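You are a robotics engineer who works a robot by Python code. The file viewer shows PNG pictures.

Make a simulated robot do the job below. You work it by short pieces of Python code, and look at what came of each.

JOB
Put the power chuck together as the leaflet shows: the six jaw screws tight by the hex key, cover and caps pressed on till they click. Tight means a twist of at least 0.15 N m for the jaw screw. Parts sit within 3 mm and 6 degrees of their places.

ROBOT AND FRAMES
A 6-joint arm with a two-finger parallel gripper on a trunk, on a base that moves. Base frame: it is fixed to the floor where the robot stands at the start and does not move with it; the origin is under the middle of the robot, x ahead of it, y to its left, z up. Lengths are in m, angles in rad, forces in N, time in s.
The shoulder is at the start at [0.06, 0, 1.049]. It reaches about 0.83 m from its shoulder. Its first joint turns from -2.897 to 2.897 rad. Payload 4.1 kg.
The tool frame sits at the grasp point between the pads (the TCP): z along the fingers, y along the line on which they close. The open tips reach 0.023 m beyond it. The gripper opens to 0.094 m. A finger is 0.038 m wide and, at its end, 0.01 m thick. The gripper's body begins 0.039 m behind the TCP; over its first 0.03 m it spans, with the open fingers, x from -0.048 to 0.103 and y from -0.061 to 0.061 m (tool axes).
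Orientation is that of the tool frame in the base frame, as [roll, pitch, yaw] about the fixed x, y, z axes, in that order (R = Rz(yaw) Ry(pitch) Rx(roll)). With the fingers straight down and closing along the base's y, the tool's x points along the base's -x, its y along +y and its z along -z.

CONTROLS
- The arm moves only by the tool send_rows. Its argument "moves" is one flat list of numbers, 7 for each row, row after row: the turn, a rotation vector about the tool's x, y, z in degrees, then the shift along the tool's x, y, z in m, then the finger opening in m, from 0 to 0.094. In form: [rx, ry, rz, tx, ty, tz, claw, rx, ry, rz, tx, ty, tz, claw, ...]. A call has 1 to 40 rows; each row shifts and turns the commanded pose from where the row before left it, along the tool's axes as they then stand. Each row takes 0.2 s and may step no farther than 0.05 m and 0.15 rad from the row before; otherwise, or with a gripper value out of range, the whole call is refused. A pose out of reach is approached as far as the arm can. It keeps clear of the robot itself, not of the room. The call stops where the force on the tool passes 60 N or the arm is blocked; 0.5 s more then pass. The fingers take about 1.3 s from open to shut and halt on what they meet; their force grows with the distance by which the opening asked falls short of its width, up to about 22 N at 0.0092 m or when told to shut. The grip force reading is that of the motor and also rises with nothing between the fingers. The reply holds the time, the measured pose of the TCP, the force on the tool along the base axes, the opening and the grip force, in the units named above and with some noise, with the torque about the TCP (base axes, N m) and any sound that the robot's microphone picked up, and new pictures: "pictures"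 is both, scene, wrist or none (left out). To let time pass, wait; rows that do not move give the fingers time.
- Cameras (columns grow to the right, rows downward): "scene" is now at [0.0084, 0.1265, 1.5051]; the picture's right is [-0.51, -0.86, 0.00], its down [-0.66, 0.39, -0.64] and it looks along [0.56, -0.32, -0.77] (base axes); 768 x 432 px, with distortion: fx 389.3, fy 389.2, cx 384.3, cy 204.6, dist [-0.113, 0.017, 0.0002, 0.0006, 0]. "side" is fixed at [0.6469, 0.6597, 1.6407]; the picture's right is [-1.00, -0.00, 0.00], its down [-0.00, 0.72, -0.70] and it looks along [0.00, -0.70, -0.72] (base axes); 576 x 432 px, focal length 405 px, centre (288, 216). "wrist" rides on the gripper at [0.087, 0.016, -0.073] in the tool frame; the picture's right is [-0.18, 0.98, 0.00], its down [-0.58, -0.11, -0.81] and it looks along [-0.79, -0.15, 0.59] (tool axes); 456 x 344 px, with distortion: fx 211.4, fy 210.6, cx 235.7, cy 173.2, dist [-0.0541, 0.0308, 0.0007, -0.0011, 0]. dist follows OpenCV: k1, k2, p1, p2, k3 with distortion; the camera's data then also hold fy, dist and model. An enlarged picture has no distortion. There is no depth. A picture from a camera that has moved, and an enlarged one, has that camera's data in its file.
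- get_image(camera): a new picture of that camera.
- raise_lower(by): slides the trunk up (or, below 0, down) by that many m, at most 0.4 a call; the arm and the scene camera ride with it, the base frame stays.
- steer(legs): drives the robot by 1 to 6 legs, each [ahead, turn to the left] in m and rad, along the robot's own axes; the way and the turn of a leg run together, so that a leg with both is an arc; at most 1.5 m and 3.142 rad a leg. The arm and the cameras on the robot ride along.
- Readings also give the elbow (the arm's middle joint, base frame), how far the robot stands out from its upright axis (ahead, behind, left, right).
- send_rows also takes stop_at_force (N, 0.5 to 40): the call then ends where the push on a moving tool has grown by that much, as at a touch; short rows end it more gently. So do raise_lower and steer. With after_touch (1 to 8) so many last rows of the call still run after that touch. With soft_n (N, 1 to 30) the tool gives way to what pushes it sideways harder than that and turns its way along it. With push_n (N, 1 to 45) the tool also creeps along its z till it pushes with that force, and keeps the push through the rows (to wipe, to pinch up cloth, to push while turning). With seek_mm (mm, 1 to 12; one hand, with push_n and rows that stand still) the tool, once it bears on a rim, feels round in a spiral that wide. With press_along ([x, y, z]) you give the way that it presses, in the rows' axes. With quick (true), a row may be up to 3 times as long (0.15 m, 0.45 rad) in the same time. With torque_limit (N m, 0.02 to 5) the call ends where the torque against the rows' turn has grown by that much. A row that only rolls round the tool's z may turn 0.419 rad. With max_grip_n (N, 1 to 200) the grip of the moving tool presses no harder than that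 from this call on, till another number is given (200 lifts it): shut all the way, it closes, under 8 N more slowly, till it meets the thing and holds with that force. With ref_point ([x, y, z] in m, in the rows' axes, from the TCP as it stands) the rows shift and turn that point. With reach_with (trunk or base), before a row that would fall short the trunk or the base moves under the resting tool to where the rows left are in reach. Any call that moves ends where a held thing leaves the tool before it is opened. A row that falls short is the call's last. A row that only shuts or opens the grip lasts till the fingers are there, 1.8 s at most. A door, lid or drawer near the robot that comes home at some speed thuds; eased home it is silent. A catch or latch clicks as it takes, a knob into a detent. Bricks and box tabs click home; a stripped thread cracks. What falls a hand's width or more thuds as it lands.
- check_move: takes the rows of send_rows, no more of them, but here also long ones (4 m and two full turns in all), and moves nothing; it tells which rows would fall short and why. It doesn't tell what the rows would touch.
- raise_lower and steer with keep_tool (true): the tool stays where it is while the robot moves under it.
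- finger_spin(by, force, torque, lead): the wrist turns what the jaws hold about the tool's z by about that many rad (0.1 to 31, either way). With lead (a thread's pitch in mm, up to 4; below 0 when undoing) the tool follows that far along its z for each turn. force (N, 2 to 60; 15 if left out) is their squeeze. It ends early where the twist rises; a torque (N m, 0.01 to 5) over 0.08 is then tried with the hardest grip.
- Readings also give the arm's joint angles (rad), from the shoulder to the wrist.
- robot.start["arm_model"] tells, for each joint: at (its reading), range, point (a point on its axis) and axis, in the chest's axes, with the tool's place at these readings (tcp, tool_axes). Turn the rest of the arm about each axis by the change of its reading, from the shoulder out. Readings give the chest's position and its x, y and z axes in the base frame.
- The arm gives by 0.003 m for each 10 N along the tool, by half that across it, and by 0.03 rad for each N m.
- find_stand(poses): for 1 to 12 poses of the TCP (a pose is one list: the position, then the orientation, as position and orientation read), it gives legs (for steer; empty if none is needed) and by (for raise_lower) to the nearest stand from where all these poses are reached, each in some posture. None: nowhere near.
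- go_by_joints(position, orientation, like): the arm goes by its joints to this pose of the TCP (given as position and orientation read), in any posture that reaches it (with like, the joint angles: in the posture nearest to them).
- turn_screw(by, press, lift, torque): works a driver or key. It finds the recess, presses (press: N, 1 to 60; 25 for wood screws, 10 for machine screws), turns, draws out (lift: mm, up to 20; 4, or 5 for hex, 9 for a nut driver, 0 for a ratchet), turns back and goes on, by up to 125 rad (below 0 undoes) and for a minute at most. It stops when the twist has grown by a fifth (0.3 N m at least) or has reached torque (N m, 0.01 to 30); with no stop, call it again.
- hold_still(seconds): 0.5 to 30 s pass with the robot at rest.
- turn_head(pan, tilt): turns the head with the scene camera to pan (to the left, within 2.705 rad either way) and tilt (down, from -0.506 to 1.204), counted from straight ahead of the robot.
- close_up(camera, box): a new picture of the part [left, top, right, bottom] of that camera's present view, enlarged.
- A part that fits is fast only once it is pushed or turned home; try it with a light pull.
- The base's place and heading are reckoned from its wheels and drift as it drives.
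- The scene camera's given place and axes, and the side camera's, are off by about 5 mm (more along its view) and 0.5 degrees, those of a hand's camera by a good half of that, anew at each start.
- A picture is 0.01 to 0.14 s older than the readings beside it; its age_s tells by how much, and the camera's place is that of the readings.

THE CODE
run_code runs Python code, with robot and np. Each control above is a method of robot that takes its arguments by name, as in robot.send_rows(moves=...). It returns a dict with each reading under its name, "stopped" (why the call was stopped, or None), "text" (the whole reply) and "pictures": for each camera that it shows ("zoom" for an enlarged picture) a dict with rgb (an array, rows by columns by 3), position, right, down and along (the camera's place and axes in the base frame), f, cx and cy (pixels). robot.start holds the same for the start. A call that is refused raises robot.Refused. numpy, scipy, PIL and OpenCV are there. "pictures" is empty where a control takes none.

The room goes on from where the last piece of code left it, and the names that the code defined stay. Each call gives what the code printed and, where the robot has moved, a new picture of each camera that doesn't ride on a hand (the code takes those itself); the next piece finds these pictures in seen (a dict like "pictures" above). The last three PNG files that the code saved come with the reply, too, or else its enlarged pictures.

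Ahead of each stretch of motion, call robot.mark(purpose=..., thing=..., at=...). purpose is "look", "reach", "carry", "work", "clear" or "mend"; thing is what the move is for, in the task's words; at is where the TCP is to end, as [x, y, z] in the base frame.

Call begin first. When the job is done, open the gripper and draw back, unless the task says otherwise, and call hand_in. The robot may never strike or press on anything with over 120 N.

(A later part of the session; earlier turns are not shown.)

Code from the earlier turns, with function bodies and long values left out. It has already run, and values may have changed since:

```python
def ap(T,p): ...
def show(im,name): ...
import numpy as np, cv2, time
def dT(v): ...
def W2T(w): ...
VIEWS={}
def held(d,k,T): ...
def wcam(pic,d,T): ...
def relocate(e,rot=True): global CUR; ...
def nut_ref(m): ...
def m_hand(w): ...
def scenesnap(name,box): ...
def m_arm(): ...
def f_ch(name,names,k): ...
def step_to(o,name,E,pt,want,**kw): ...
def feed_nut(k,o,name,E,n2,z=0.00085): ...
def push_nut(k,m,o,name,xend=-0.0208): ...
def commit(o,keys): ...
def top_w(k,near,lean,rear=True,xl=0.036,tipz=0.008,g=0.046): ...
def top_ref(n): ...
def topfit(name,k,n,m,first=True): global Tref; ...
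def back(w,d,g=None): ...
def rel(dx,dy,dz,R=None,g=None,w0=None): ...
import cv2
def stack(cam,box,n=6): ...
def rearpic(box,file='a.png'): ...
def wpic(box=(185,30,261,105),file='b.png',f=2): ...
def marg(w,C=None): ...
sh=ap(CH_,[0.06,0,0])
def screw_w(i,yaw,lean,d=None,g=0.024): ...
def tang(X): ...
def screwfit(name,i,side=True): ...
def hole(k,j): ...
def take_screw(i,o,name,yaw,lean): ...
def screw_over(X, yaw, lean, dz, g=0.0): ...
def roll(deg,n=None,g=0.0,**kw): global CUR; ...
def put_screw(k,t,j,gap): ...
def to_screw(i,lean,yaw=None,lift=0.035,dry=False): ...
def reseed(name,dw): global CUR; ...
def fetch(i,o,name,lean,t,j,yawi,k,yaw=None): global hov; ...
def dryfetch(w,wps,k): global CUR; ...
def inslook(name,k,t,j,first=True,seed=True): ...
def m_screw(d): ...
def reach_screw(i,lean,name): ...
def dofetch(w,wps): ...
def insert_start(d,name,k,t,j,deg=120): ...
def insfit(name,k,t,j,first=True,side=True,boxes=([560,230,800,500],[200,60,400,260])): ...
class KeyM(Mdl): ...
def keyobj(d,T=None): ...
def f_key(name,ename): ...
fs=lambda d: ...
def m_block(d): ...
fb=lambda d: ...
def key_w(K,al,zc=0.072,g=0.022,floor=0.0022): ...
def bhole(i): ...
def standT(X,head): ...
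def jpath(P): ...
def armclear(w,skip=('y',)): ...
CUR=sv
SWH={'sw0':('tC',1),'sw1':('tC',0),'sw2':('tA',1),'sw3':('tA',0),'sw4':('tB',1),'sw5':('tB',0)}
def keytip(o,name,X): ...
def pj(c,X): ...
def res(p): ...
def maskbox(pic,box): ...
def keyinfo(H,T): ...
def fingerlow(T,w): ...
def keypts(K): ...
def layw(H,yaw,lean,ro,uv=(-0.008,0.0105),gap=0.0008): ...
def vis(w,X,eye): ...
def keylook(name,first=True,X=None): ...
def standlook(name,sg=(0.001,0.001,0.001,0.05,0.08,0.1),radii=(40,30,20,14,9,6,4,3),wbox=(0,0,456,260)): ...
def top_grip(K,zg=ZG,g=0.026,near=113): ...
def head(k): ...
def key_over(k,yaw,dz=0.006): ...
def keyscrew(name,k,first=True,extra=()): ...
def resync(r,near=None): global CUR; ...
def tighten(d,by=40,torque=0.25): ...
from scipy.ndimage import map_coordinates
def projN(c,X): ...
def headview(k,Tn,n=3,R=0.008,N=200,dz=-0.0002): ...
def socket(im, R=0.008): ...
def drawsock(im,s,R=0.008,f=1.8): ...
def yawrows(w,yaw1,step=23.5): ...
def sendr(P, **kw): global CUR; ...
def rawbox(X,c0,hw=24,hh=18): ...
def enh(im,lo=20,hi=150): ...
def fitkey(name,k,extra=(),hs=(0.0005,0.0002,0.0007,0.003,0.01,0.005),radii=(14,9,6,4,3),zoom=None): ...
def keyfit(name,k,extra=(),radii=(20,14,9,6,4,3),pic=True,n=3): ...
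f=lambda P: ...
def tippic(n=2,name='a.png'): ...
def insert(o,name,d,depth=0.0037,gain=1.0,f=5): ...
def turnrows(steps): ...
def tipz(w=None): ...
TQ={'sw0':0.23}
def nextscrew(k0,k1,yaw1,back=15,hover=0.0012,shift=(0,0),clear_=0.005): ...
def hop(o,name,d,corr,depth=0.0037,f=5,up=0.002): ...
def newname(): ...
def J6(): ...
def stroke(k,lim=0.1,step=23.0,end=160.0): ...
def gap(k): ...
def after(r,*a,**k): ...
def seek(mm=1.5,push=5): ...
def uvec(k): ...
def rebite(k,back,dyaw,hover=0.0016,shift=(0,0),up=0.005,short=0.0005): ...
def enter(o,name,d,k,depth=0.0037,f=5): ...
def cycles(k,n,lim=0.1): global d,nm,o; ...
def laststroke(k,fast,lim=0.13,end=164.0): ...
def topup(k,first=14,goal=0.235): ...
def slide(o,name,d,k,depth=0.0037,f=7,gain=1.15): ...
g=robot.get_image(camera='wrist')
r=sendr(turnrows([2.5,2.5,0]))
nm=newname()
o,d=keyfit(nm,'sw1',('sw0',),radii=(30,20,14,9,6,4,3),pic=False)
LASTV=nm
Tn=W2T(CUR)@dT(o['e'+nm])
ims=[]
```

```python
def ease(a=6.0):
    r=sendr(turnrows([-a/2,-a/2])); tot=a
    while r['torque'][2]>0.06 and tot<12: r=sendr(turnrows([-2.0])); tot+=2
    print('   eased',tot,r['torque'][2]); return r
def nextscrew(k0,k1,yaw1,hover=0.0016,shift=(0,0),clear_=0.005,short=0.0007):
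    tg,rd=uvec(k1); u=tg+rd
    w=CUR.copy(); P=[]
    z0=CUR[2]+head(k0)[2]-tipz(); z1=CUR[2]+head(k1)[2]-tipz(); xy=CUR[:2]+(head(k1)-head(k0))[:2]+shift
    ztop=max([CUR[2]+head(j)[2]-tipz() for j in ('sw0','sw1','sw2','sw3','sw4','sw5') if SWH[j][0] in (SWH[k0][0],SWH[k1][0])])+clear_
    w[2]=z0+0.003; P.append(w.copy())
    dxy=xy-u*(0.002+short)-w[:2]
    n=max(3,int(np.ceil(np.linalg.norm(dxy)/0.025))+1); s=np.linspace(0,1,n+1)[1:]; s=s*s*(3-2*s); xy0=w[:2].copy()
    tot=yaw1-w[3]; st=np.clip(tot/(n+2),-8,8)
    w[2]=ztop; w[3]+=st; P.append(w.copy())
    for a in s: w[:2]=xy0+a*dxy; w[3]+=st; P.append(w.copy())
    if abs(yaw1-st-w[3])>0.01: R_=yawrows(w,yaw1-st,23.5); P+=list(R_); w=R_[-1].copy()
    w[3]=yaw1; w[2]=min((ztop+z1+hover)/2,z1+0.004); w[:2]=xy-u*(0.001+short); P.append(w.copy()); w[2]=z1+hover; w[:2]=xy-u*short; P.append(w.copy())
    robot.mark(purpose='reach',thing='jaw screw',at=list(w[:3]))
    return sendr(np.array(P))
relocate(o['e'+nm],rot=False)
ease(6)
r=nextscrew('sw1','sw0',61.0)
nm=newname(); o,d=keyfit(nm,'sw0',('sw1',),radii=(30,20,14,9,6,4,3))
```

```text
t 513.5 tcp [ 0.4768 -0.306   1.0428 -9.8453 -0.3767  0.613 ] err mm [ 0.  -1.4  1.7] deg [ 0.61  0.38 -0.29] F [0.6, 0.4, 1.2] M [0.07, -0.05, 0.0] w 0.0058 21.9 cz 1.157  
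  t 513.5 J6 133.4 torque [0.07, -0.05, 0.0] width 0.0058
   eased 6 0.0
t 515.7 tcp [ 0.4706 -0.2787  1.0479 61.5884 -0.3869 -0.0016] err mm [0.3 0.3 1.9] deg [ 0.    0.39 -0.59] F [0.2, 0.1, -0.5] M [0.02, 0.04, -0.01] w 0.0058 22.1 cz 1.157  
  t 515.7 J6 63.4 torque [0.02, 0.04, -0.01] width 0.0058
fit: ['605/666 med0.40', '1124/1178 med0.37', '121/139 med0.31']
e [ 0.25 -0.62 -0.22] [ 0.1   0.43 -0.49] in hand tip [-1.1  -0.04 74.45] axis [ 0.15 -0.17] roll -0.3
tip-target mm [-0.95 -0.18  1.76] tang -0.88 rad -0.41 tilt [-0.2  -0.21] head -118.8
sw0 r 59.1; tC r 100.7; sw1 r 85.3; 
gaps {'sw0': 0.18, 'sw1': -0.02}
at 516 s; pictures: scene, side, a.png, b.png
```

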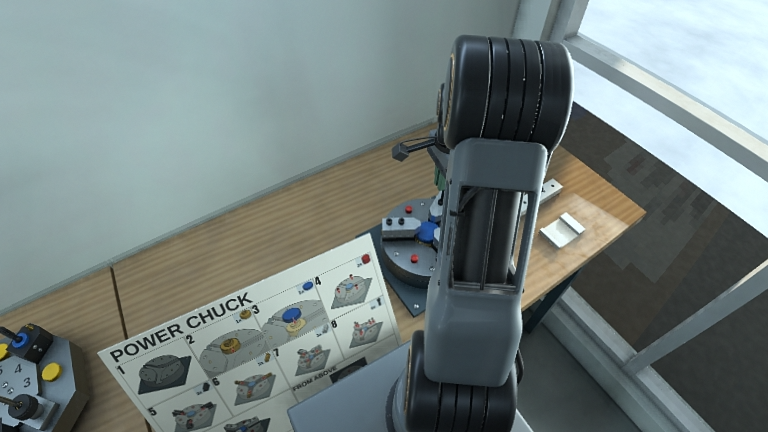

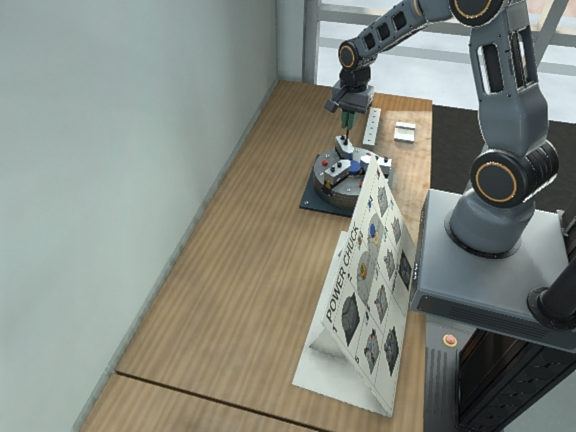

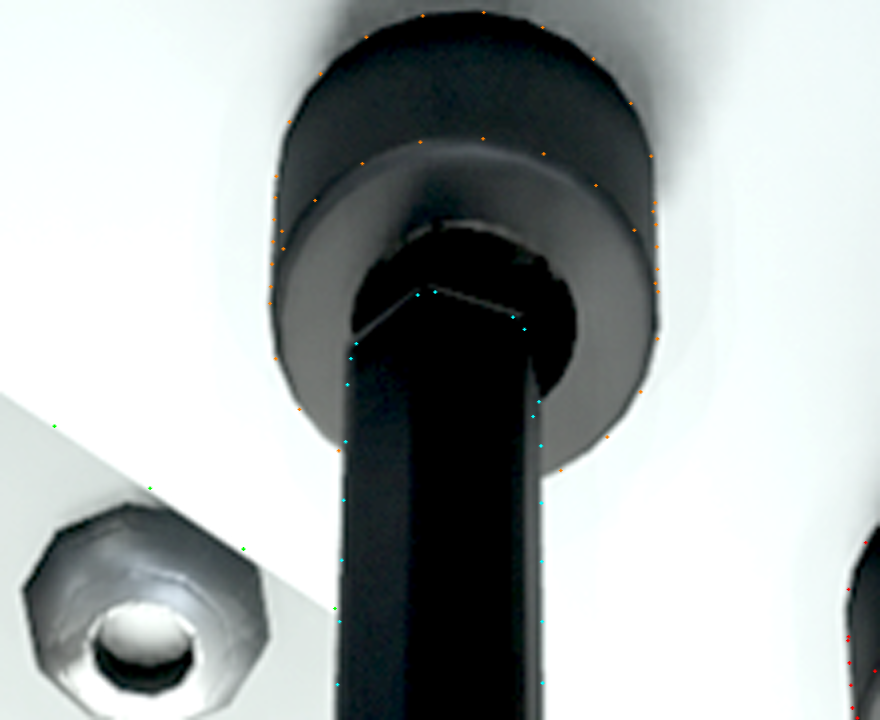

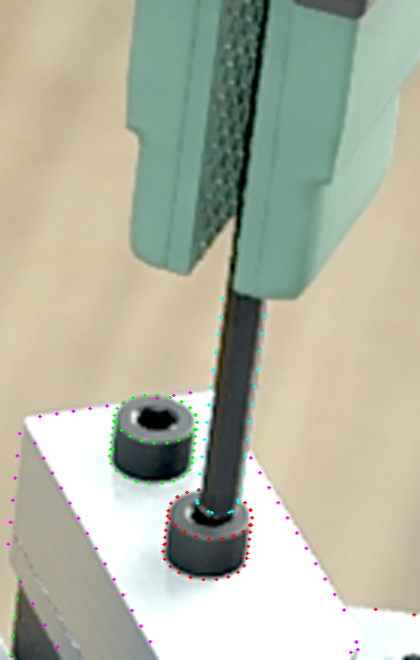

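```python
robot.mark(purpose='work',thing='jaw screw',at=list(CUR[:3]-[0,0,0.005]))
r=enter(o,nm,d,'sw0'); print(r['stopped'])
if not r['stopped']: print(topup('sw0',first=8,goal=0.25))
_=tippic()
```

```text
t 517.1 tcp [ 0.4719 -0.2786  1.0423 61.4912 -0.5549  0.1136] err mm [ 1.2 -0.4  1.5] deg [ 0.12  0.55 -0.49] F [-0.5, -0.1, 0.1] M [0.01, -0.02, 0.01] w 0.0058 22.0 cz 1.157  
  t 517.1 J6 63.6 torque [0.01, -0.02, 0.01] width 0.0058
None
t 517.9 tcp [ 0.4715 -0.2777  1.0411 53.9109 -0.1118 -0.1891] err mm [0.8 0.5 0.3] deg [-0.19  0.11 -0.91] F [1.2, -2.6, 0.8] M [-0.13, -0.04, 0.09] w 0.0058 21.8 cz 1.157  
  t 517.9 J6 71.3 torque [-0.13, -0.04, 0.09] width 0.0058
   +8.0 deg: 0.09
t 519.2 tcp [ 0.4722 -0.2786  1.0407 37.8719 -0.3625  0.1722] err mm [ 1.5 -0.4 -0.1] deg [ 0.17  0.36 -0.87] F [1.8, 0.5, -2.6] M [0.09, -0.08, 0.19] w 0.0058 22.3 cz 1.157  
  t 519.2 J6 87.4 torque [0.09, -0.08, 0.19] width 0.0058
   +16.0 deg: 0.19
t 520.1 tcp [ 0.4725 -0.2784  1.0419 28.208  -0.1699  0.1537] err mm [ 1.7 -0.1  1.1] deg [ 0.16  0.17 -1.21] F [0.7, -1.2, 0.7] M [0.04, 0.05, 0.3] w 0.0059 21.9 cz 1.157  
  t 520.1 J6 97.0 torque [0.04, 0.05, 0.3] width 0.0059
   +10.0 deg: 0.30
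True
at 520 s; pictures: scene, side, a.png
```

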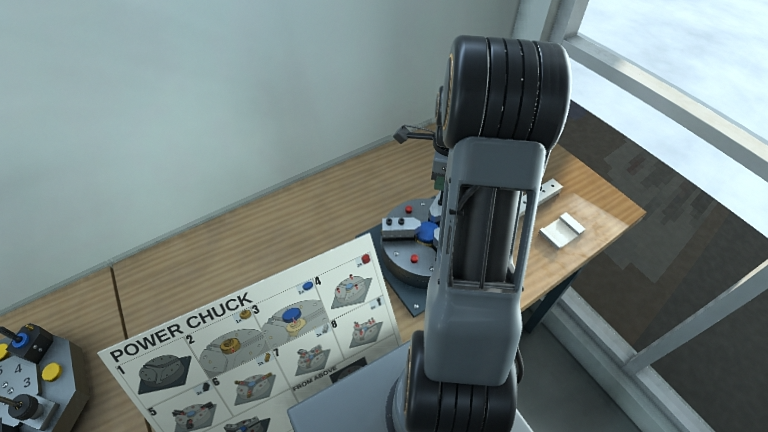

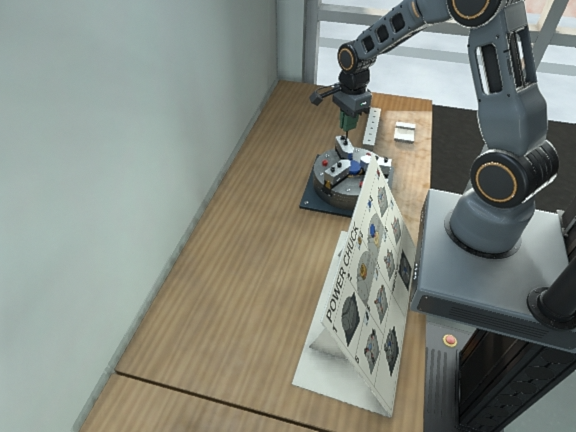

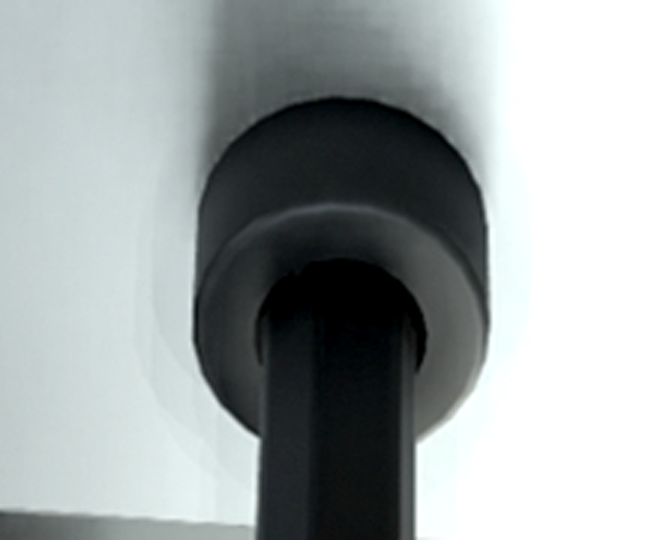

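```python
nm=newname(); o,d=keyfit(nm,'sw0',('sw1',),radii=(30,20,14,9,6,4,3),pic=False)
def phase(k,show_='c.png'):
    global LASTV
    LASTV=nm; Tn=W2T(CUR)@dT(o['e'+nm]); im=headview(k,Tn); s=socket(im); print(k,s.round(4)); return s,drawsock(im,s)
s,im=phase('sw1'); show(im,'c.png')
relocate(o['e'+nm],rot=False)
```

```text
fit: ['889/964 med0.42', '1118/1171 med0.36', '97/116 med0.45']
e [0.48 0.15 0.21] [ 0.27  0.27 -1.26] in hand tip [-1.32  0.1  74.45] axis [ 0.18 -0.16] roll -0.3
tip-target mm [-0.04  0.16 -3.91] tang 0.06 rad -0.16 tilt [-0.03 -0.14] head -152.0
sw0 r 59.1; tC r 100.6; sw1 r 85.1; 
gaps {'sw0': 0.14, 'sw1': -0.07}
sw1 [ 0.35   48.      0.0003  0.0003]
at 520 s; pictures: c.png
```

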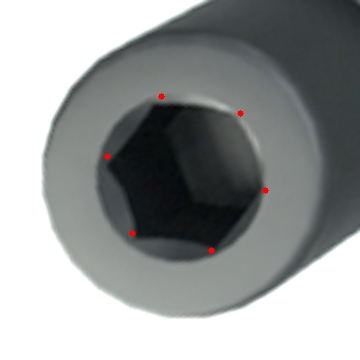

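```python
ease(6)
r=nextscrew('sw0','sw1',50.5)
nm=newname(); o,d=keyfit(nm,'sw1',('sw0',),radii=(30,20,14,9,6,4,3))
```

```text
t 521.0 tcp [ 0.4716 -0.2777  1.0405 33.6109 -0.2229  0.1565] err mm [ 0.4  0.4 -0.1] deg [ 0.16  0.22 -0.61] F [0.5, 0.1, -0.5] M [-0.02, -0.01, 0.0] w 0.0058 21.7 cz 1.157  
  t 521.0 J6 91.8 torque [-0.02, -0.01, 0.0] width 0.0058
   eased 6 0.0
t 522.8 tcp [ 0.4761 -0.3034  1.0481 51.1535 -0.1907 -0.0293] err mm [0.3 0.1 2.1] deg [-0.03  0.19 -0.65] F [-0.1, 0.0, -0.4] M [-0.04, 0.01, 0.01] w 0.0058 22.0 cz 1.157  
  t 522.8 J6 72.7 torque [-0.04, 0.01, 0.01] width 0.0058
fit: ['636/680 med0.40', '1122/1179 med0.36', '116/131 med0.29']
e [ 0.33 -0.76 -0.77] [-0.03  0.33 -0.62] in hand tip [-1.12  0.02 74.41] axis [ 0.22 -0.17] roll -0.2
tip-target mm [-0.81  0.79  2.46] tang -0.23 rad -1.11 tilt [-0.23  0.04] head -129.1
sw1 r 85.1; tC r 100.6; sw0 r 59.1; 
gaps {'sw1': -0.15, 'sw0': 0.03}
at 523 s; pictures: scene, side, a.png, b.png
```

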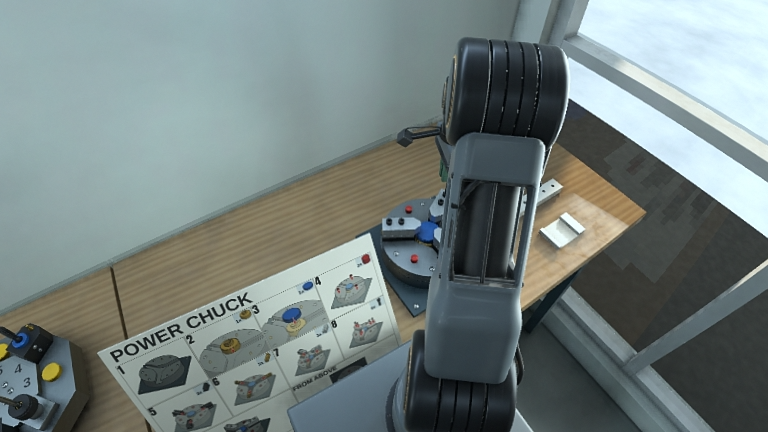

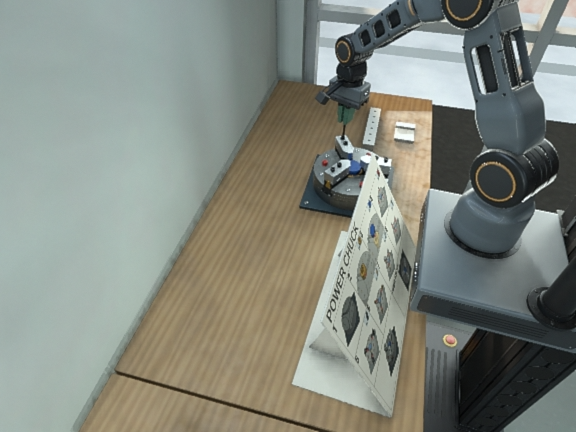

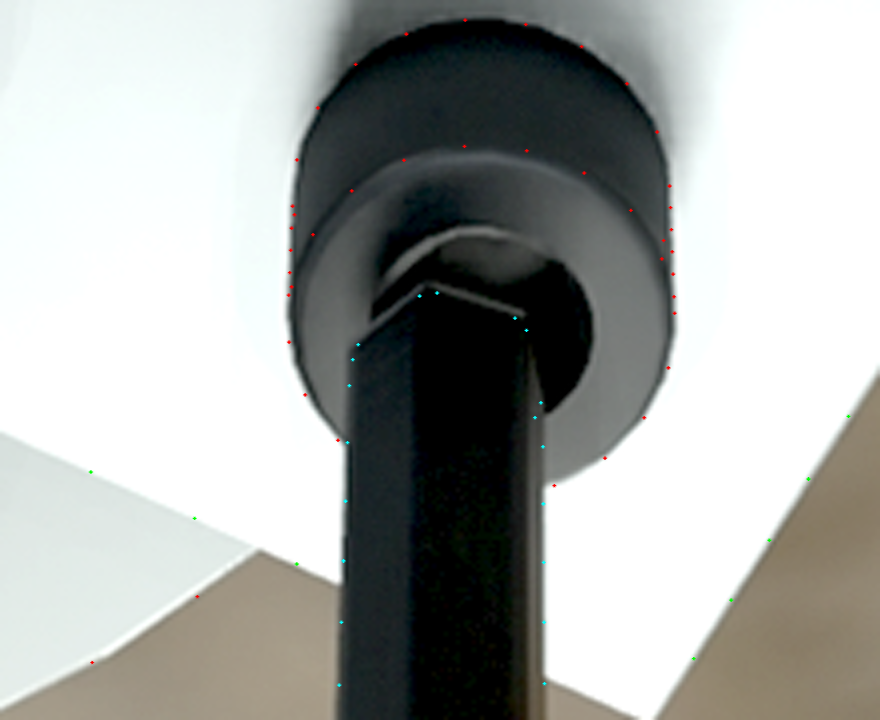

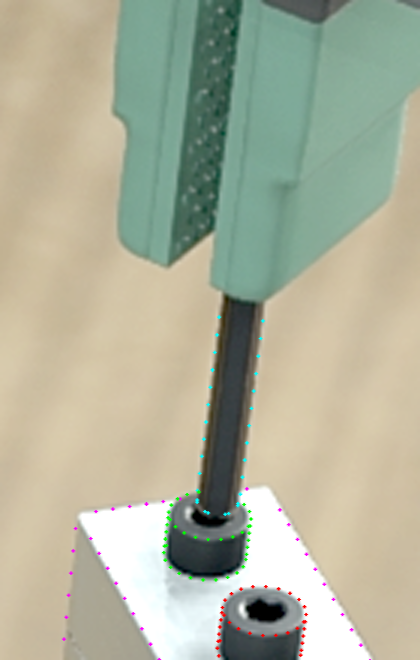

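```python
def refine(o,name,d):
    Tn=W2T(CUR)@dT(o['e'+name]); pz=VIEWS[name+'z'][0]; c=wcam(pz,o,Tn); Th=held(o,'y',Tn)[1]
    C=[ap(Th,[0.00335*np.cos(a),0.00335*np.sin(a),0]) for a in np.radians([120,180,240])]
    t=np.linspace(0.12,0.88,12)[:,None]; P=np.vstack([C[0]+t*(C[1]-C[0]),C[1]+t*(C[2]-C[1])]); uv=projN(c,P)
    g=cv2.GaussianBlur(pz['rgb'].mean(2),(0,0),0.5); S=lambda dy:map_coordinates(g,[uv[:,1]+dy,uv[:,0]],order=1)
    dy=np.arange(-8,8.01,0.25); sc=np.array([np.median(np.minimum(S(y)-S(y+2.2),S(y)-S(y-2.2)+6)) for y in dy]); y=dy[sc.argmax()]-0.5
    e=(np.array(pj(c,Th[:3,3]+Tn[:3,0]*0.001))-np.array(pj(c,Th[:3,3])))[1]
    dx=y/e*0.001; print('  V line: %.2f px, score %.1f -> dx %.2f mm'%(y,sc.max(),dx*1000))
    if sc.max()<4 or abs(dx)>0.0012: return d
    d=d+Tn[:3,0]*dx*0.8+Tn[:3,2]*dx*0.33; tg=tang(Th[:3,3]); print('  d',(d*1000).round(2),'tang %.2f rad %.2f'%(d@tg*1000,d[:2]@[tg[1],-tg[0]]*1000)); return d
d=refine(o,nm,d)
robot.mark(purpose='work',thing='jaw screw',at=list(CUR[:3]-[0,0,0.006]))
r=enter(o,nm,d,'sw1'); print(r['stopped'])
if not r['stopped']:
    r=sendr(turnrows([4,4,0])); print(r['torque'][2])
_=tippic()
```

```text
V line: -2.75 px, score 23.1 -> dx 0.41 mm
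  d [-0.61  1.05  2.32] tang 0.09 rad -1.21
t 524.0 tcp [ 0.4765 -0.3041  1.0425 51.1252 -0.326  -0.1152] err mm [ 0.5 -0.3  1.7] deg [-0.11  0.33 -0.62] F [-0.7, 1.3, 0.0] M [-0.01, 0.01, 0.01] w 0.0058 21.7 cz 1.157  
  t 524.0 J6 72.7 torque [-0.01, 0.01, 0.01] width 0.0058
None
t 524.8 tcp [ 0.4769 -0.3041  1.0413 43.5405 -0.3511  0.1267] err mm [ 0.9 -0.4  0.5] deg [ 0.13  0.35 -1.04] F [1.5, 0.7, -0.1] M [0.05, 0.06, 0.2] w 0.0058 21.9 cz 1.157  
  t 524.8 J6 80.3 torque [0.05, 0.06, 0.2] width 0.0058
0.2
at 525 s; pictures: scene, side, a.png
```

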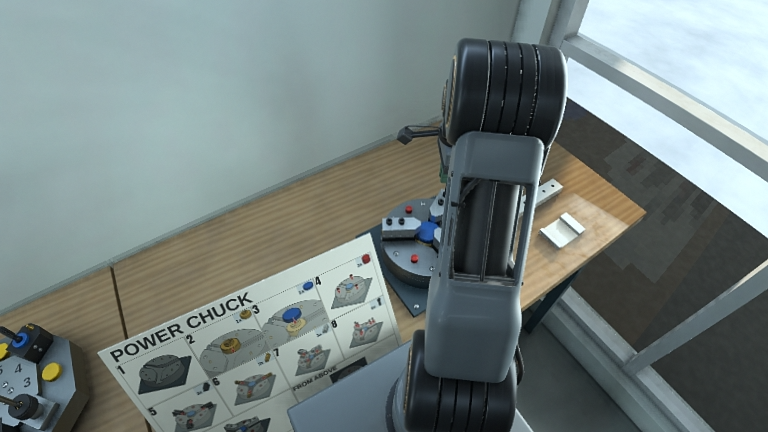

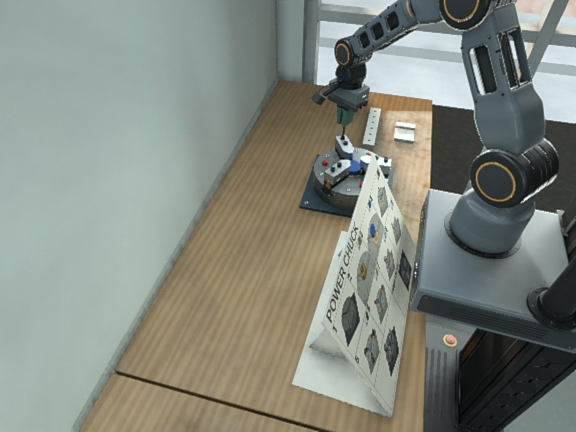

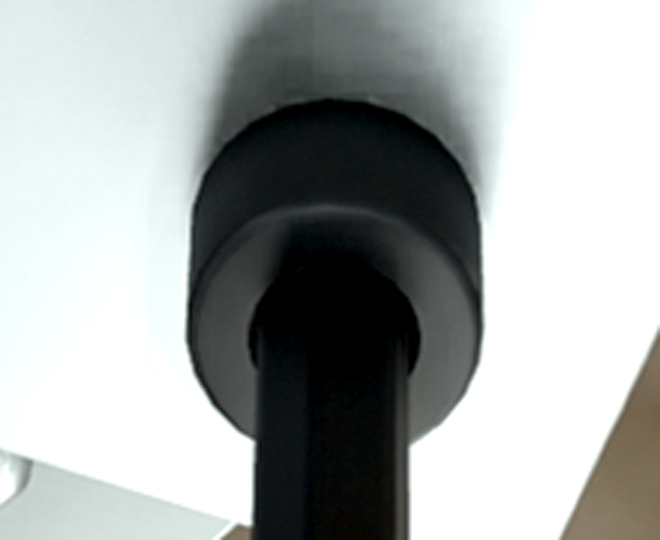

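```python
r=sendr(turnrows([2.5,2.5,0])); TQ['sw1']=r['torque'][2]; print(TQ)
nm=newname(); o,d=keyfit(nm,'sw1',('sw0',),radii=(30,20,14,9,6,4,3),pic=False)
ims=[]
for k in ('sw2','sw3'):
    s,im=phase(k); ims.append(im)
show(np.hstack(ims),'c.png')
relocate(o['e'+nm],rot=False)
for k in ('sw2','sw3','sw4','sw5'):
    X=head(k); print(k,X.round(4),'az+180',np.degrees(np.arctan2(*(X[:2]-sh[:2])[::-1]))+180,gap(k))
```

```text
t 525.4 tcp [ 0.4781 -0.3038  1.0417 38.8826 -0.1631  0.2155] err mm [ 2.1 -0.1  0.9] deg [ 0.22  0.16 -1.38] F [0.7, 1.0, -0.6] M [0.07, -0.07, 0.22] w 0.0058 21.9 cz 1.157  
  t 525.4 J6 85.2 torque [0.07, -0.07, 0.22] width 0.0058
{'sw0': 0.3, 'sw1': 0.22}
fit: ['796/861 med0.41', '1115/1171 med0.35', '104/114 med0.37']
e [0.51 0.32 0.43] [ 0.25  0.28 -1.37] in hand tip [-1.19  0.09 74.41] axis [ 0.34 -0.21] roll -0.2
tip-target mm [ 0.06  0.04 -3.98] tang 0.08 rad -0.00 tilt [0.06 0.01] head -141.4
sw1 r 85.1; tC r 100.7; sw0 r 59.1; 
gaps {'sw1': -0.17, 'sw0': 0.05}
Traceback (most recent call last):
  File "code257", line 6, in <module>
    s,im=phase(k); ims.append(im)
         ~~~~~^^^
  File "code254", line 5, in phase
    LASTV=nm; Tn=W2T(CUR)@dT(o['e'+nm]); im=headview(k,Tn); s=socket(im); print(k,s.round(4)); return s,drawsock(im,s)
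                                            ~~~~~~~~^^^^^^
  File "code215", line 9, in headview
    p=stack('wrist',box,n); c=wcam(p,CAL,Tn)
  File "code126", line 2, in stack
    ims=[robot.close_up(camera=cam,box=list(box))['pictures']['zoom'] for _ in range(n)]
         ~~~~~~~~~~~~~~^^^^^^^^^^^^^^^^^^^^^^^^^^
Refused: -42 is not a number from 0 to 456
at 525 s; pictures: scene, side, 3195_zoom.png, 3196_zoom.png, 3197_zoom.png
```

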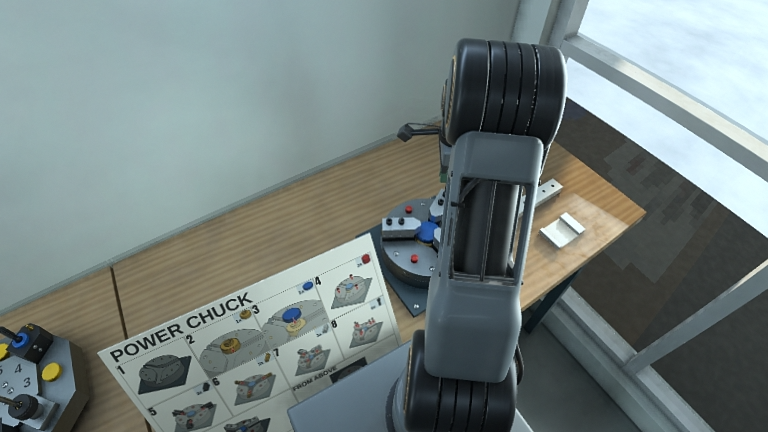

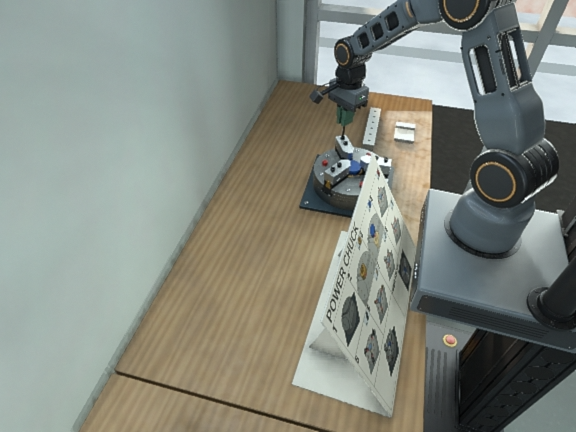

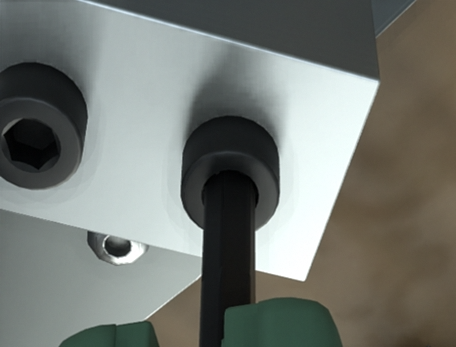

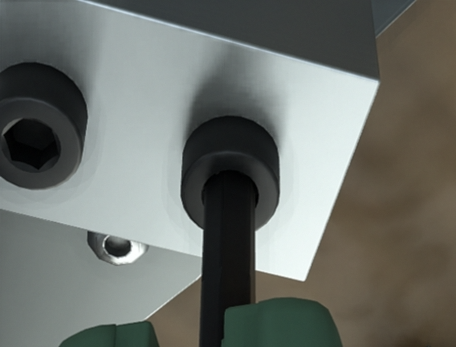

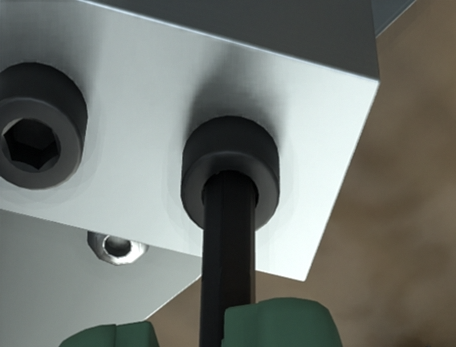

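```python
r=sendr(turnrows([3,0])); TQ['sw1']=r['torque'][2]; print(TQ)
relocate(o['e'+nm],rot=False)
ease(6)
r=nextscrew('sw1','sw2',281.0,hover=0.0025,clear_=0.007,short=0.001)
nm=newname(); o,d=keyfit(nm,'sw2',('sw3',),radii=(30,20,14,9,6,4,3)); d=refine(o,nm,d)
```

```text
t 526.2 tcp [ 0.4776 -0.3043  1.0416 35.1294 -0.4252  0.2604] err mm [ 1.6 -0.6  0.9] deg [ 0.26  0.42 -0.63] F [0.8, 0.9, 0.6] M [0.02, 0.16, 0.32] w 0.0058 22.2 cz 1.157  
  t 526.2 J6 88.5 torque [0.02, 0.16, 0.32] width 0.0058
{'sw0': 0.3, 'sw1': 0.32}
t 526.8 tcp [ 0.477  -0.3054  1.0413 40.7285 -0.5882 -0.2211] err mm [ 0.3 -1.7  1. ] deg [-0.22  0.59 -0.23] F [0.9, 1.3, -0.3] M [0.07, -0.13, -0.02] w 0.0058 22.2 cz 1.157  
  t 526.8 J6 82.6 torque [0.07, -0.13, -0.02] width 0.0058
   eased 6 -0.02
t 531.0 tcp [  0.4958  -0.1791   1.0537 281.8115   0.0027   0.3149] err mm [-3.2 -1.3  2.9] deg [ 0.31 -0.   -0.81] F [-0.4, 0.3, -0.6] M [-0.01, 0.02, 0.01] w 0.0058 21.9 cz 1.157  
  t 531.0 J6 -144.7 torque [-0.01, 0.02, 0.01] width 0.0058
fit: ['565/608 med0.34', '1003/1066 med0.35', '141/159 med0.29']
e [ 1.18  3.59 -0.48] [ 0.42  0.07 -0.7 ] in hand tip [-0.96 -0.01 74.32] axis [ 0.23 -0.15] roll -0.2
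tip-target mm [-3.45 -0.69  3.04] tang -2.81 rad -2.11 tilt [-0.23 -0.21] head 101.5
sw2 r 61.7; tA r 101.5; sw3 r 87.6; 
gaps {'sw2': 3.9, 'sw3': 4.41}
  V line: -2.75 px, score 31.7 -> dx 0.41 mm
  d [-3.38 -1.01  2.9 ] tang -3.02 rad -1.82
at 531 s; pictures: scene, side, a.png, b.png
```

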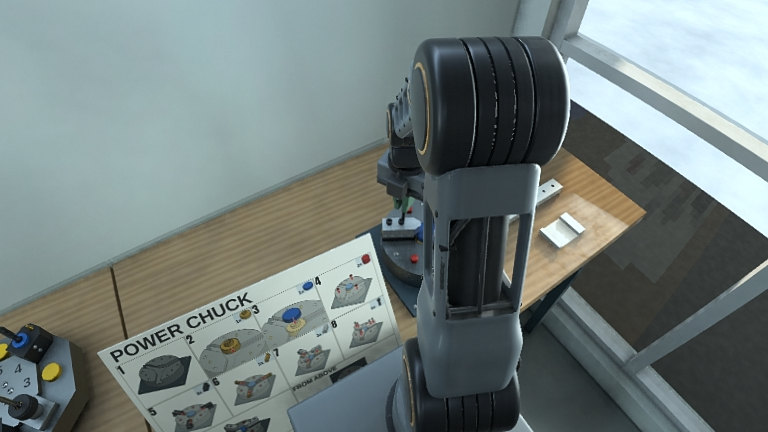

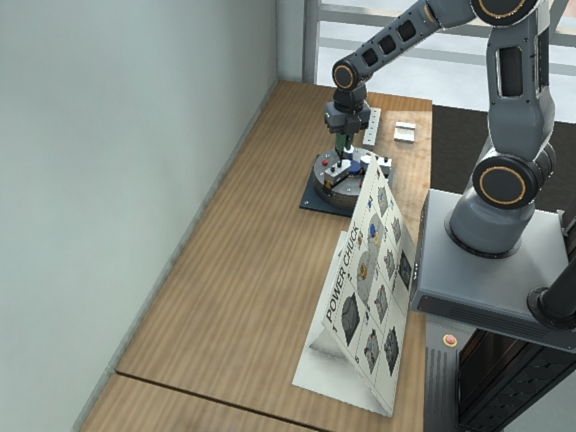

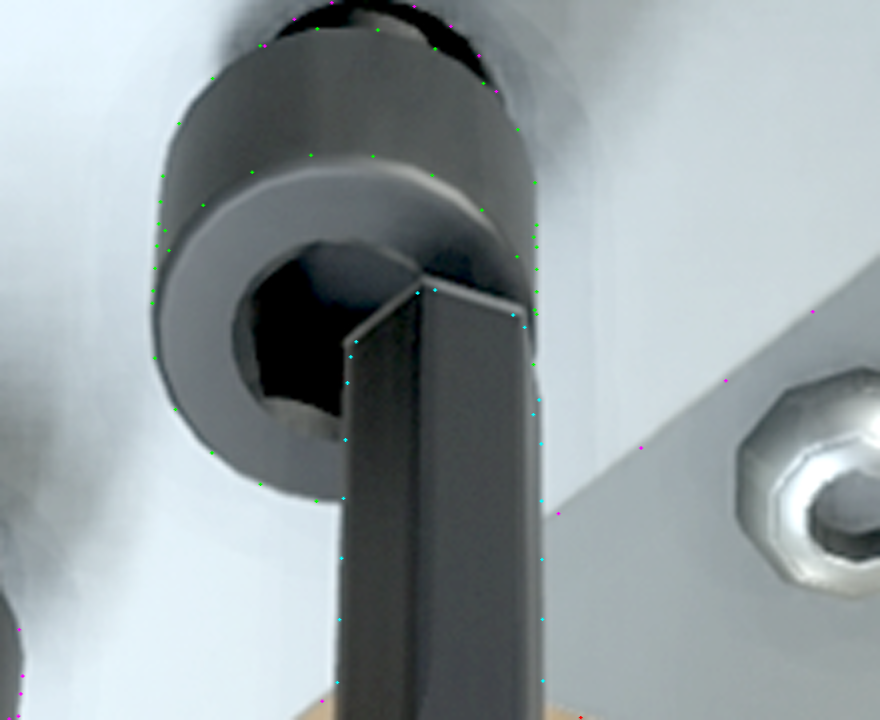

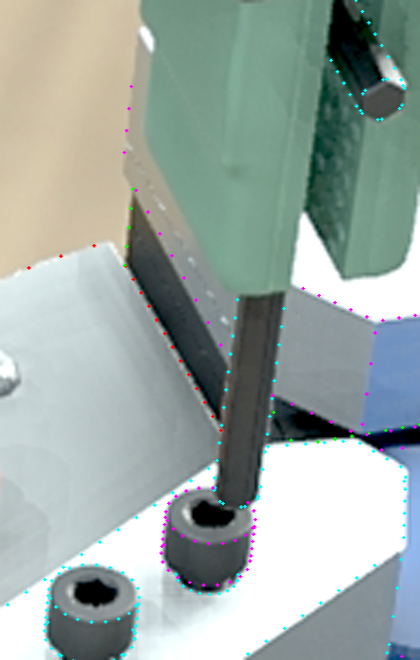

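```python
def enter(o,name,d,k,depth=0.0037,f=6):
    relocate(o['e'+name],rot=False); tg,rd=uvec(k); u=tg+rd
    c=-d[:2]; zh=CUR[2]-d[2]; xy=CUR[:2]+c; w=CUR.copy(); P=[]
    if min(c@tg,c@rd)<-0.0006:
        print('  hop',(np.array([c@tg,c@rd])*1000).round(2))
        w[:2]=xy-u*0.002; w[2]=zh+0.004; P.append(w.copy()); P.append(w.copy())
        w[:2]=xy-u*0.0008; w[2]=zh+0.002; P.append(w.copy())
    elif np.linalg.norm(c)>0.0012:
        w[:2]=xy-0.25*c; w[2]=zh+(d[2]+0.0007)/2; P.append(w.copy())
    w[:2]=xy; w[2]=min(zh+0.0007,w[2]-0.0001); P.append(w.copy())
    for z in (0.0,-0.0012,-0.0025,-depth): w[2]=zh+z; P.append(w.copy())
    return sendr(np.array(P),stop_at_force=f)
def check(k,extra=(),radii=(30,20,14,9,6,4,3),pic=True):
    global o,d,nm
    nm=newname(); o,d=keyfit(nm,k,extra,radii=radii,pic=pic); d=refine(o,nm,d)
def getin(k):
    global o,d,nm
    assert np.linalg.norm(d[:2])<0.005 and -0.0005<d[2]<0.005
    r=enter(o,nm,d,k)
    for i in range(2):
        if not r['stopped']: return True
        check(k,radii=(20,14,9,6,4,3))
        if d[2]<-0.0025: return True
        if not 0.0003<np.linalg.norm(d[:2])<0.002: return False
        print('  slide'); r=slide(o,nm,d,k)
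    return not r['stopped']
def cycles(k,n,lim=0.1,short=0.0007):
    for i in range(n):
        if not getin(k): return 'rim'
        r=stroke(k,lim)
        if r['stopped']: tippic(); return 'seat'
        r=rebite(k,4,300,short=short); check(k)
    return 'ok'
robot.mark(purpose='work',thing='jaw screw',at=list(CUR[:3]-d-[0,0,0.004]))
print(cycles('sw2',1))
```

```text
t 532.6 tcp [  0.4996  -0.1772   1.05   281.7832  -0.0477   0.4339] err mm [0.8 0.8 0.8] deg [ 0.43  0.04 -1.53] F [0.4, -0.8, 0.2] M [0.01, -0.01, -0.03] w 0.0058 21.7 cz 1.157 STOP: stopped in row 6
  t 532.6 J6 -143.9 torque [0.01, -0.01, -0.03] width 0.0058
fit: ['561/600 med0.36', '998/1064 med0.36', '143/162 med0.30']
e [-0.3  -0.96  0.41] [ 0.45  0.02 -1.28] in hand tip [-0.76 -0.05 74.53] axis [ 0.2  -0.11] roll -0.1
tip-target mm [0.68 1.27 0.43] tang 1.40 rad -0.34 tilt [-0.29 -0.24] head 101.4
sw2 r 61.6; tA r 101.5; 
gaps {'sw2': 3.83}
  V line: 0.00 px, score 3.7 -> dx -0.00 mm
  slide
t 534.1 tcp [  0.5     -0.1797   1.0455 281.7019   0.0621   0.4089] err mm [ 1.  -0.8  0.9] deg [ 0.41 -0.07 -1.45] F [-1.2, -0.1, -0.2] M [-0.02, 0.01, -0.04] w 0.0058 22.0 cz 1.157  
  t 534.1 J6 -144.2 torque [-0.02, 0.01, -0.04] width 0.0058
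t 537.3 tcp [  0.499   -0.1786   1.0446 -22.4358  -0.4988   0.1748] err mm [-0.1  0.2 -0. ] deg [ 0.18  0.5  -1.52] F [0.7, 0.3, 0.6] M [0.04, -0.07, -0.01] w 0.0058 22.5 cz 1.157  
  t 537.3 J6 159.8 torque [0.04, -0.07, -0.01] width 0.0058
  stroke 304.2 None
t 541.0 tcp [  0.4987  -0.1787   1.0505 281.4866   0.1563   0.4532] err mm [0.6 0.3 1.6] deg [ 0.45 -0.16 -1.44] F [0.5, 0.4, -0.1] M [0.0, -0.02, 0.0] w 0.0058 21.7 cz 1.157  
  t 541.0 J6 -144.3 torque [0.0, -0.02, 0.0] width 0.0058
fit: ['559/601 med0.36', '1001/1061 med0.36', '135/153 med0.38']
e [0.73 0.46 0.32] [ 0.46 -0.01 -1.3 ] in hand tip [-0.68  0.02 74.53] axis [ 0.36 -0.08] roll -0.1
tip-target mm [-1.32 -0.95  1.14] tang -1.58 rad -0.35 tilt [-0.3  -0.43] head 101.2
sw2 r 61.6; tA r 101.5; 
gaps {'sw2': 2.92}
  V line: 0.50 px, score 19.1 -> dx -0.07 mm
  d [-1.33 -0.89  1.16] tang -1.55 rad -0.39
ok
at 541 s; pictures: scene, side, a.png, b.png
```

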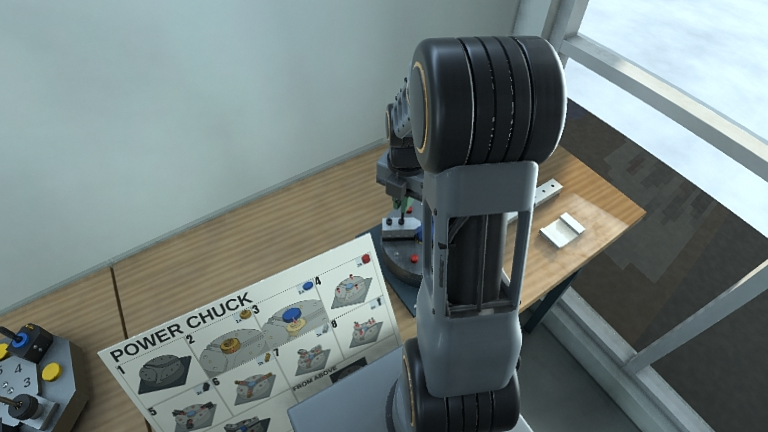

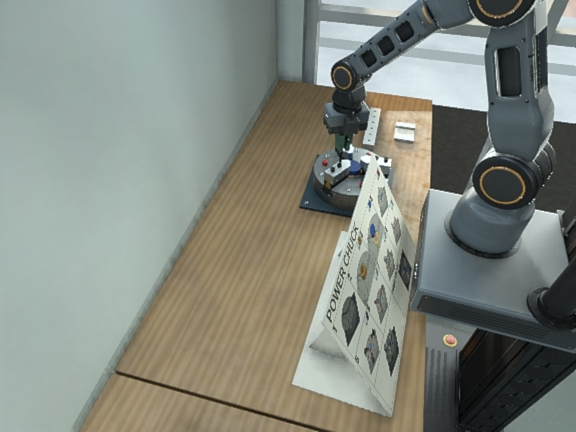

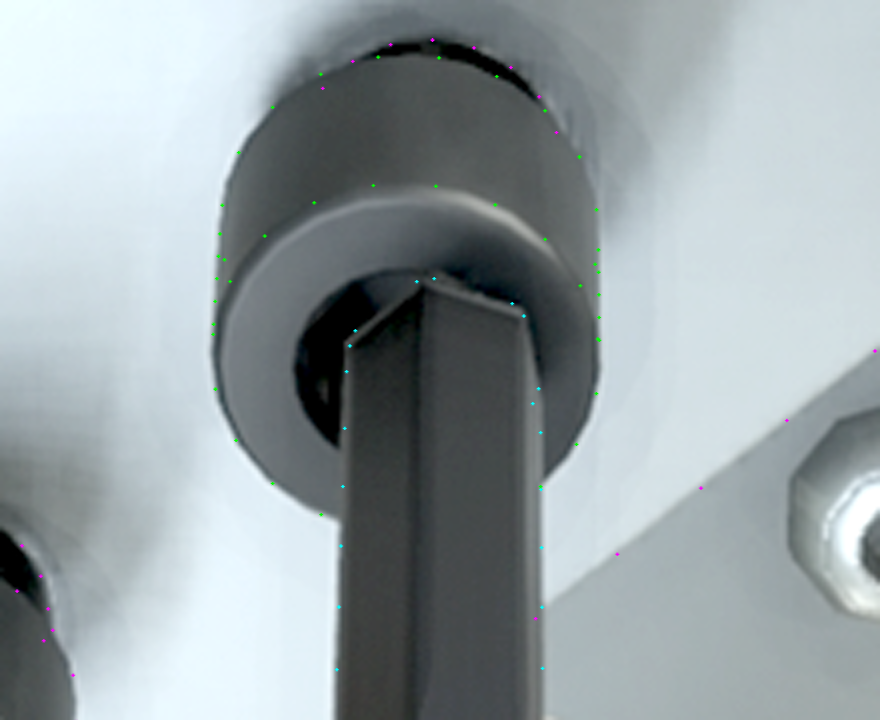

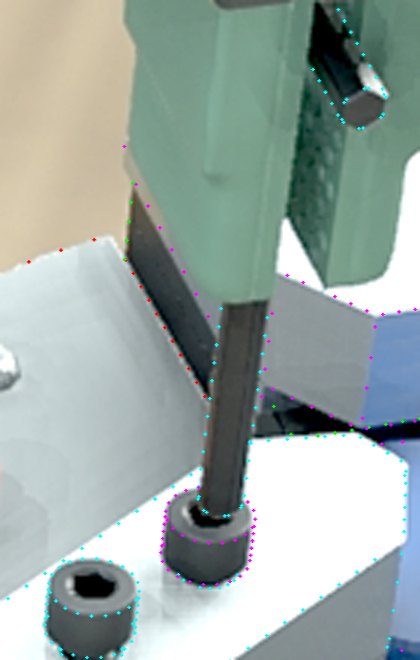

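```python
def blend(k,short=0.0007,a=0.4):
    global d
    tg,rd=uvec(k); d=d.copy(); d[:2]=(1-a)*d[:2]+a*(-(tg+rd)*short)
def cycles(k,n,lim=0.1,short=0.0007):
    for i in range(n):
        if not getin(k): return 'rim'
        r=stroke(k,lim)
        if r['stopped']: tippic(); return 'seat'
        r=rebite(k,4,300,short=short,hover=0.0018); check(k); blend(k,short)
    return 'ok'
blend('sw2')
print(cycles('sw2',2))
```

```text
t 542.7 tcp [  0.4994  -0.1784   1.0445 281.2415   0.1209   0.511 ] err mm [0.5 0.8 0.8] deg [ 0.51 -0.13 -1.2 ] F [1.0, 0.1, 0.5] M [-0.08, -0.01, 0.01] w 0.0058 22.3 cz 1.157  
  t 542.7 J6 -143.9 torque [-0.08, -0.01, 0.01] width 0.0058
t 545.8 tcp [  0.5004  -0.1786   1.0444 -22.2842  -0.1055   0.6408] err mm [1.5 0.6 0.7] deg [ 0.64  0.1  -1.6 ] F [-0.4, -0.8, -3.3] M [-0.04, -0.02, 0.02] w 0.0058 22.3 cz 1.157  
  t 545.8 J6 159.6 torque [-0.04, -0.02, 0.02] width 0.0058
  stroke 303.9 None
t 549.9 tcp [  0.4996  -0.1788   1.0497 281.3945   0.0093   0.1899] err mm [1.7 0.4 1.5] deg [ 0.19 -0.01 -1.28] F [0.0, -0.5, 0.3] M [0.0, 0.0, 0.01] w 0.0058 21.9 cz 1.157  
  t 549.9 J6 -143.7 torque [0.0, 0.0, 0.01] width 0.0058
fit: ['564/615 med0.39', '976/1057 med0.37', '120/154 med0.46']
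e [-0.05 -0.71 -0.11] [ 0.41  0.08 -1.11] in hand tip [-0.71  0.03 74.6 ] axis [ 0.39 -0.01] roll 0.0
tip-target mm [-0.62 -0.41  1.75] tang -0.72 rad -0.19 tilt [-0.33 -0.39] head 101.2
sw2 r 61.8; tA r 101.4; 
gaps {'sw2': 2.02}
  V line: 0.75 px, score 27.2 -> dx -0.11 mm
  d [-0.64 -0.32  1.79] tang -0.67 rad -0.26
t 551.4 tcp [  0.4999  -0.1773   1.0434 281.4232   0.0132   0.1908] err mm [0.5 1.5 0.6] deg [ 0.19 -0.02 -1.31] F [1.3, -0.3, -0.4] M [0.02, -0.02, -0.01] w 0.0058 21.8 cz 1.157  
  t 551.4 J6 -143.7 torque [0.02, -0.02, -0.01] width 0.0058
t 554.7 tcp [  0.5003  -0.179    1.0444 -22.1256  -0.3333   0.5079] err mm [ 0.9 -0.1  1.6] deg [ 0.51  0.33 -1.46] F [0.5, -0.2, -1.7] M [0.02, -0.02, 0.0] w 0.0058 22.1 cz 1.157  
  t 554.7 J6 159.3 torque [0.02, -0.02, 0.0] width 0.0058
  stroke 303.7 None
t 558.6 tcp [  0.4995  -0.178    1.0488 281.8433   0.0596   0.5608] err mm [1.1 0.9 1.4] deg [ 0.56 -0.07 -1.43] F [-0.6, 0.1, -0.9] M [0.05, 0.01, 0.01] w 0.0058 22.1 cz 1.157  
  t 558.6 J6 -144.7 torque [0.05, 0.01, 0.01] width 0.0058
fit: ['549/593 med0.37', '995/1053 med0.36', '124/146 med0.54']
e [-0.05  0.98  0.26] [ 0.63  0.04 -1.3 ] in hand tip [-0.76 -0.01 74.74] axis [ 0.47 -0.06] roll -0.0
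tip-target mm [-1.4  -0.09  1.33] tang -1.00 rad -0.98 tilt [-0.48 -0.53] head 101.7
sw2 r 61.6; tA r 101.7; 
gaps {'sw2': 1.0}
  V line: 0.75 px, score 24.9 -> dx -0.11 mm
  d [-1.42 -0.    1.37] tang -0.95 rad -1.05
ok
at 559 s; pictures: scene, side, a.png, b.png
```

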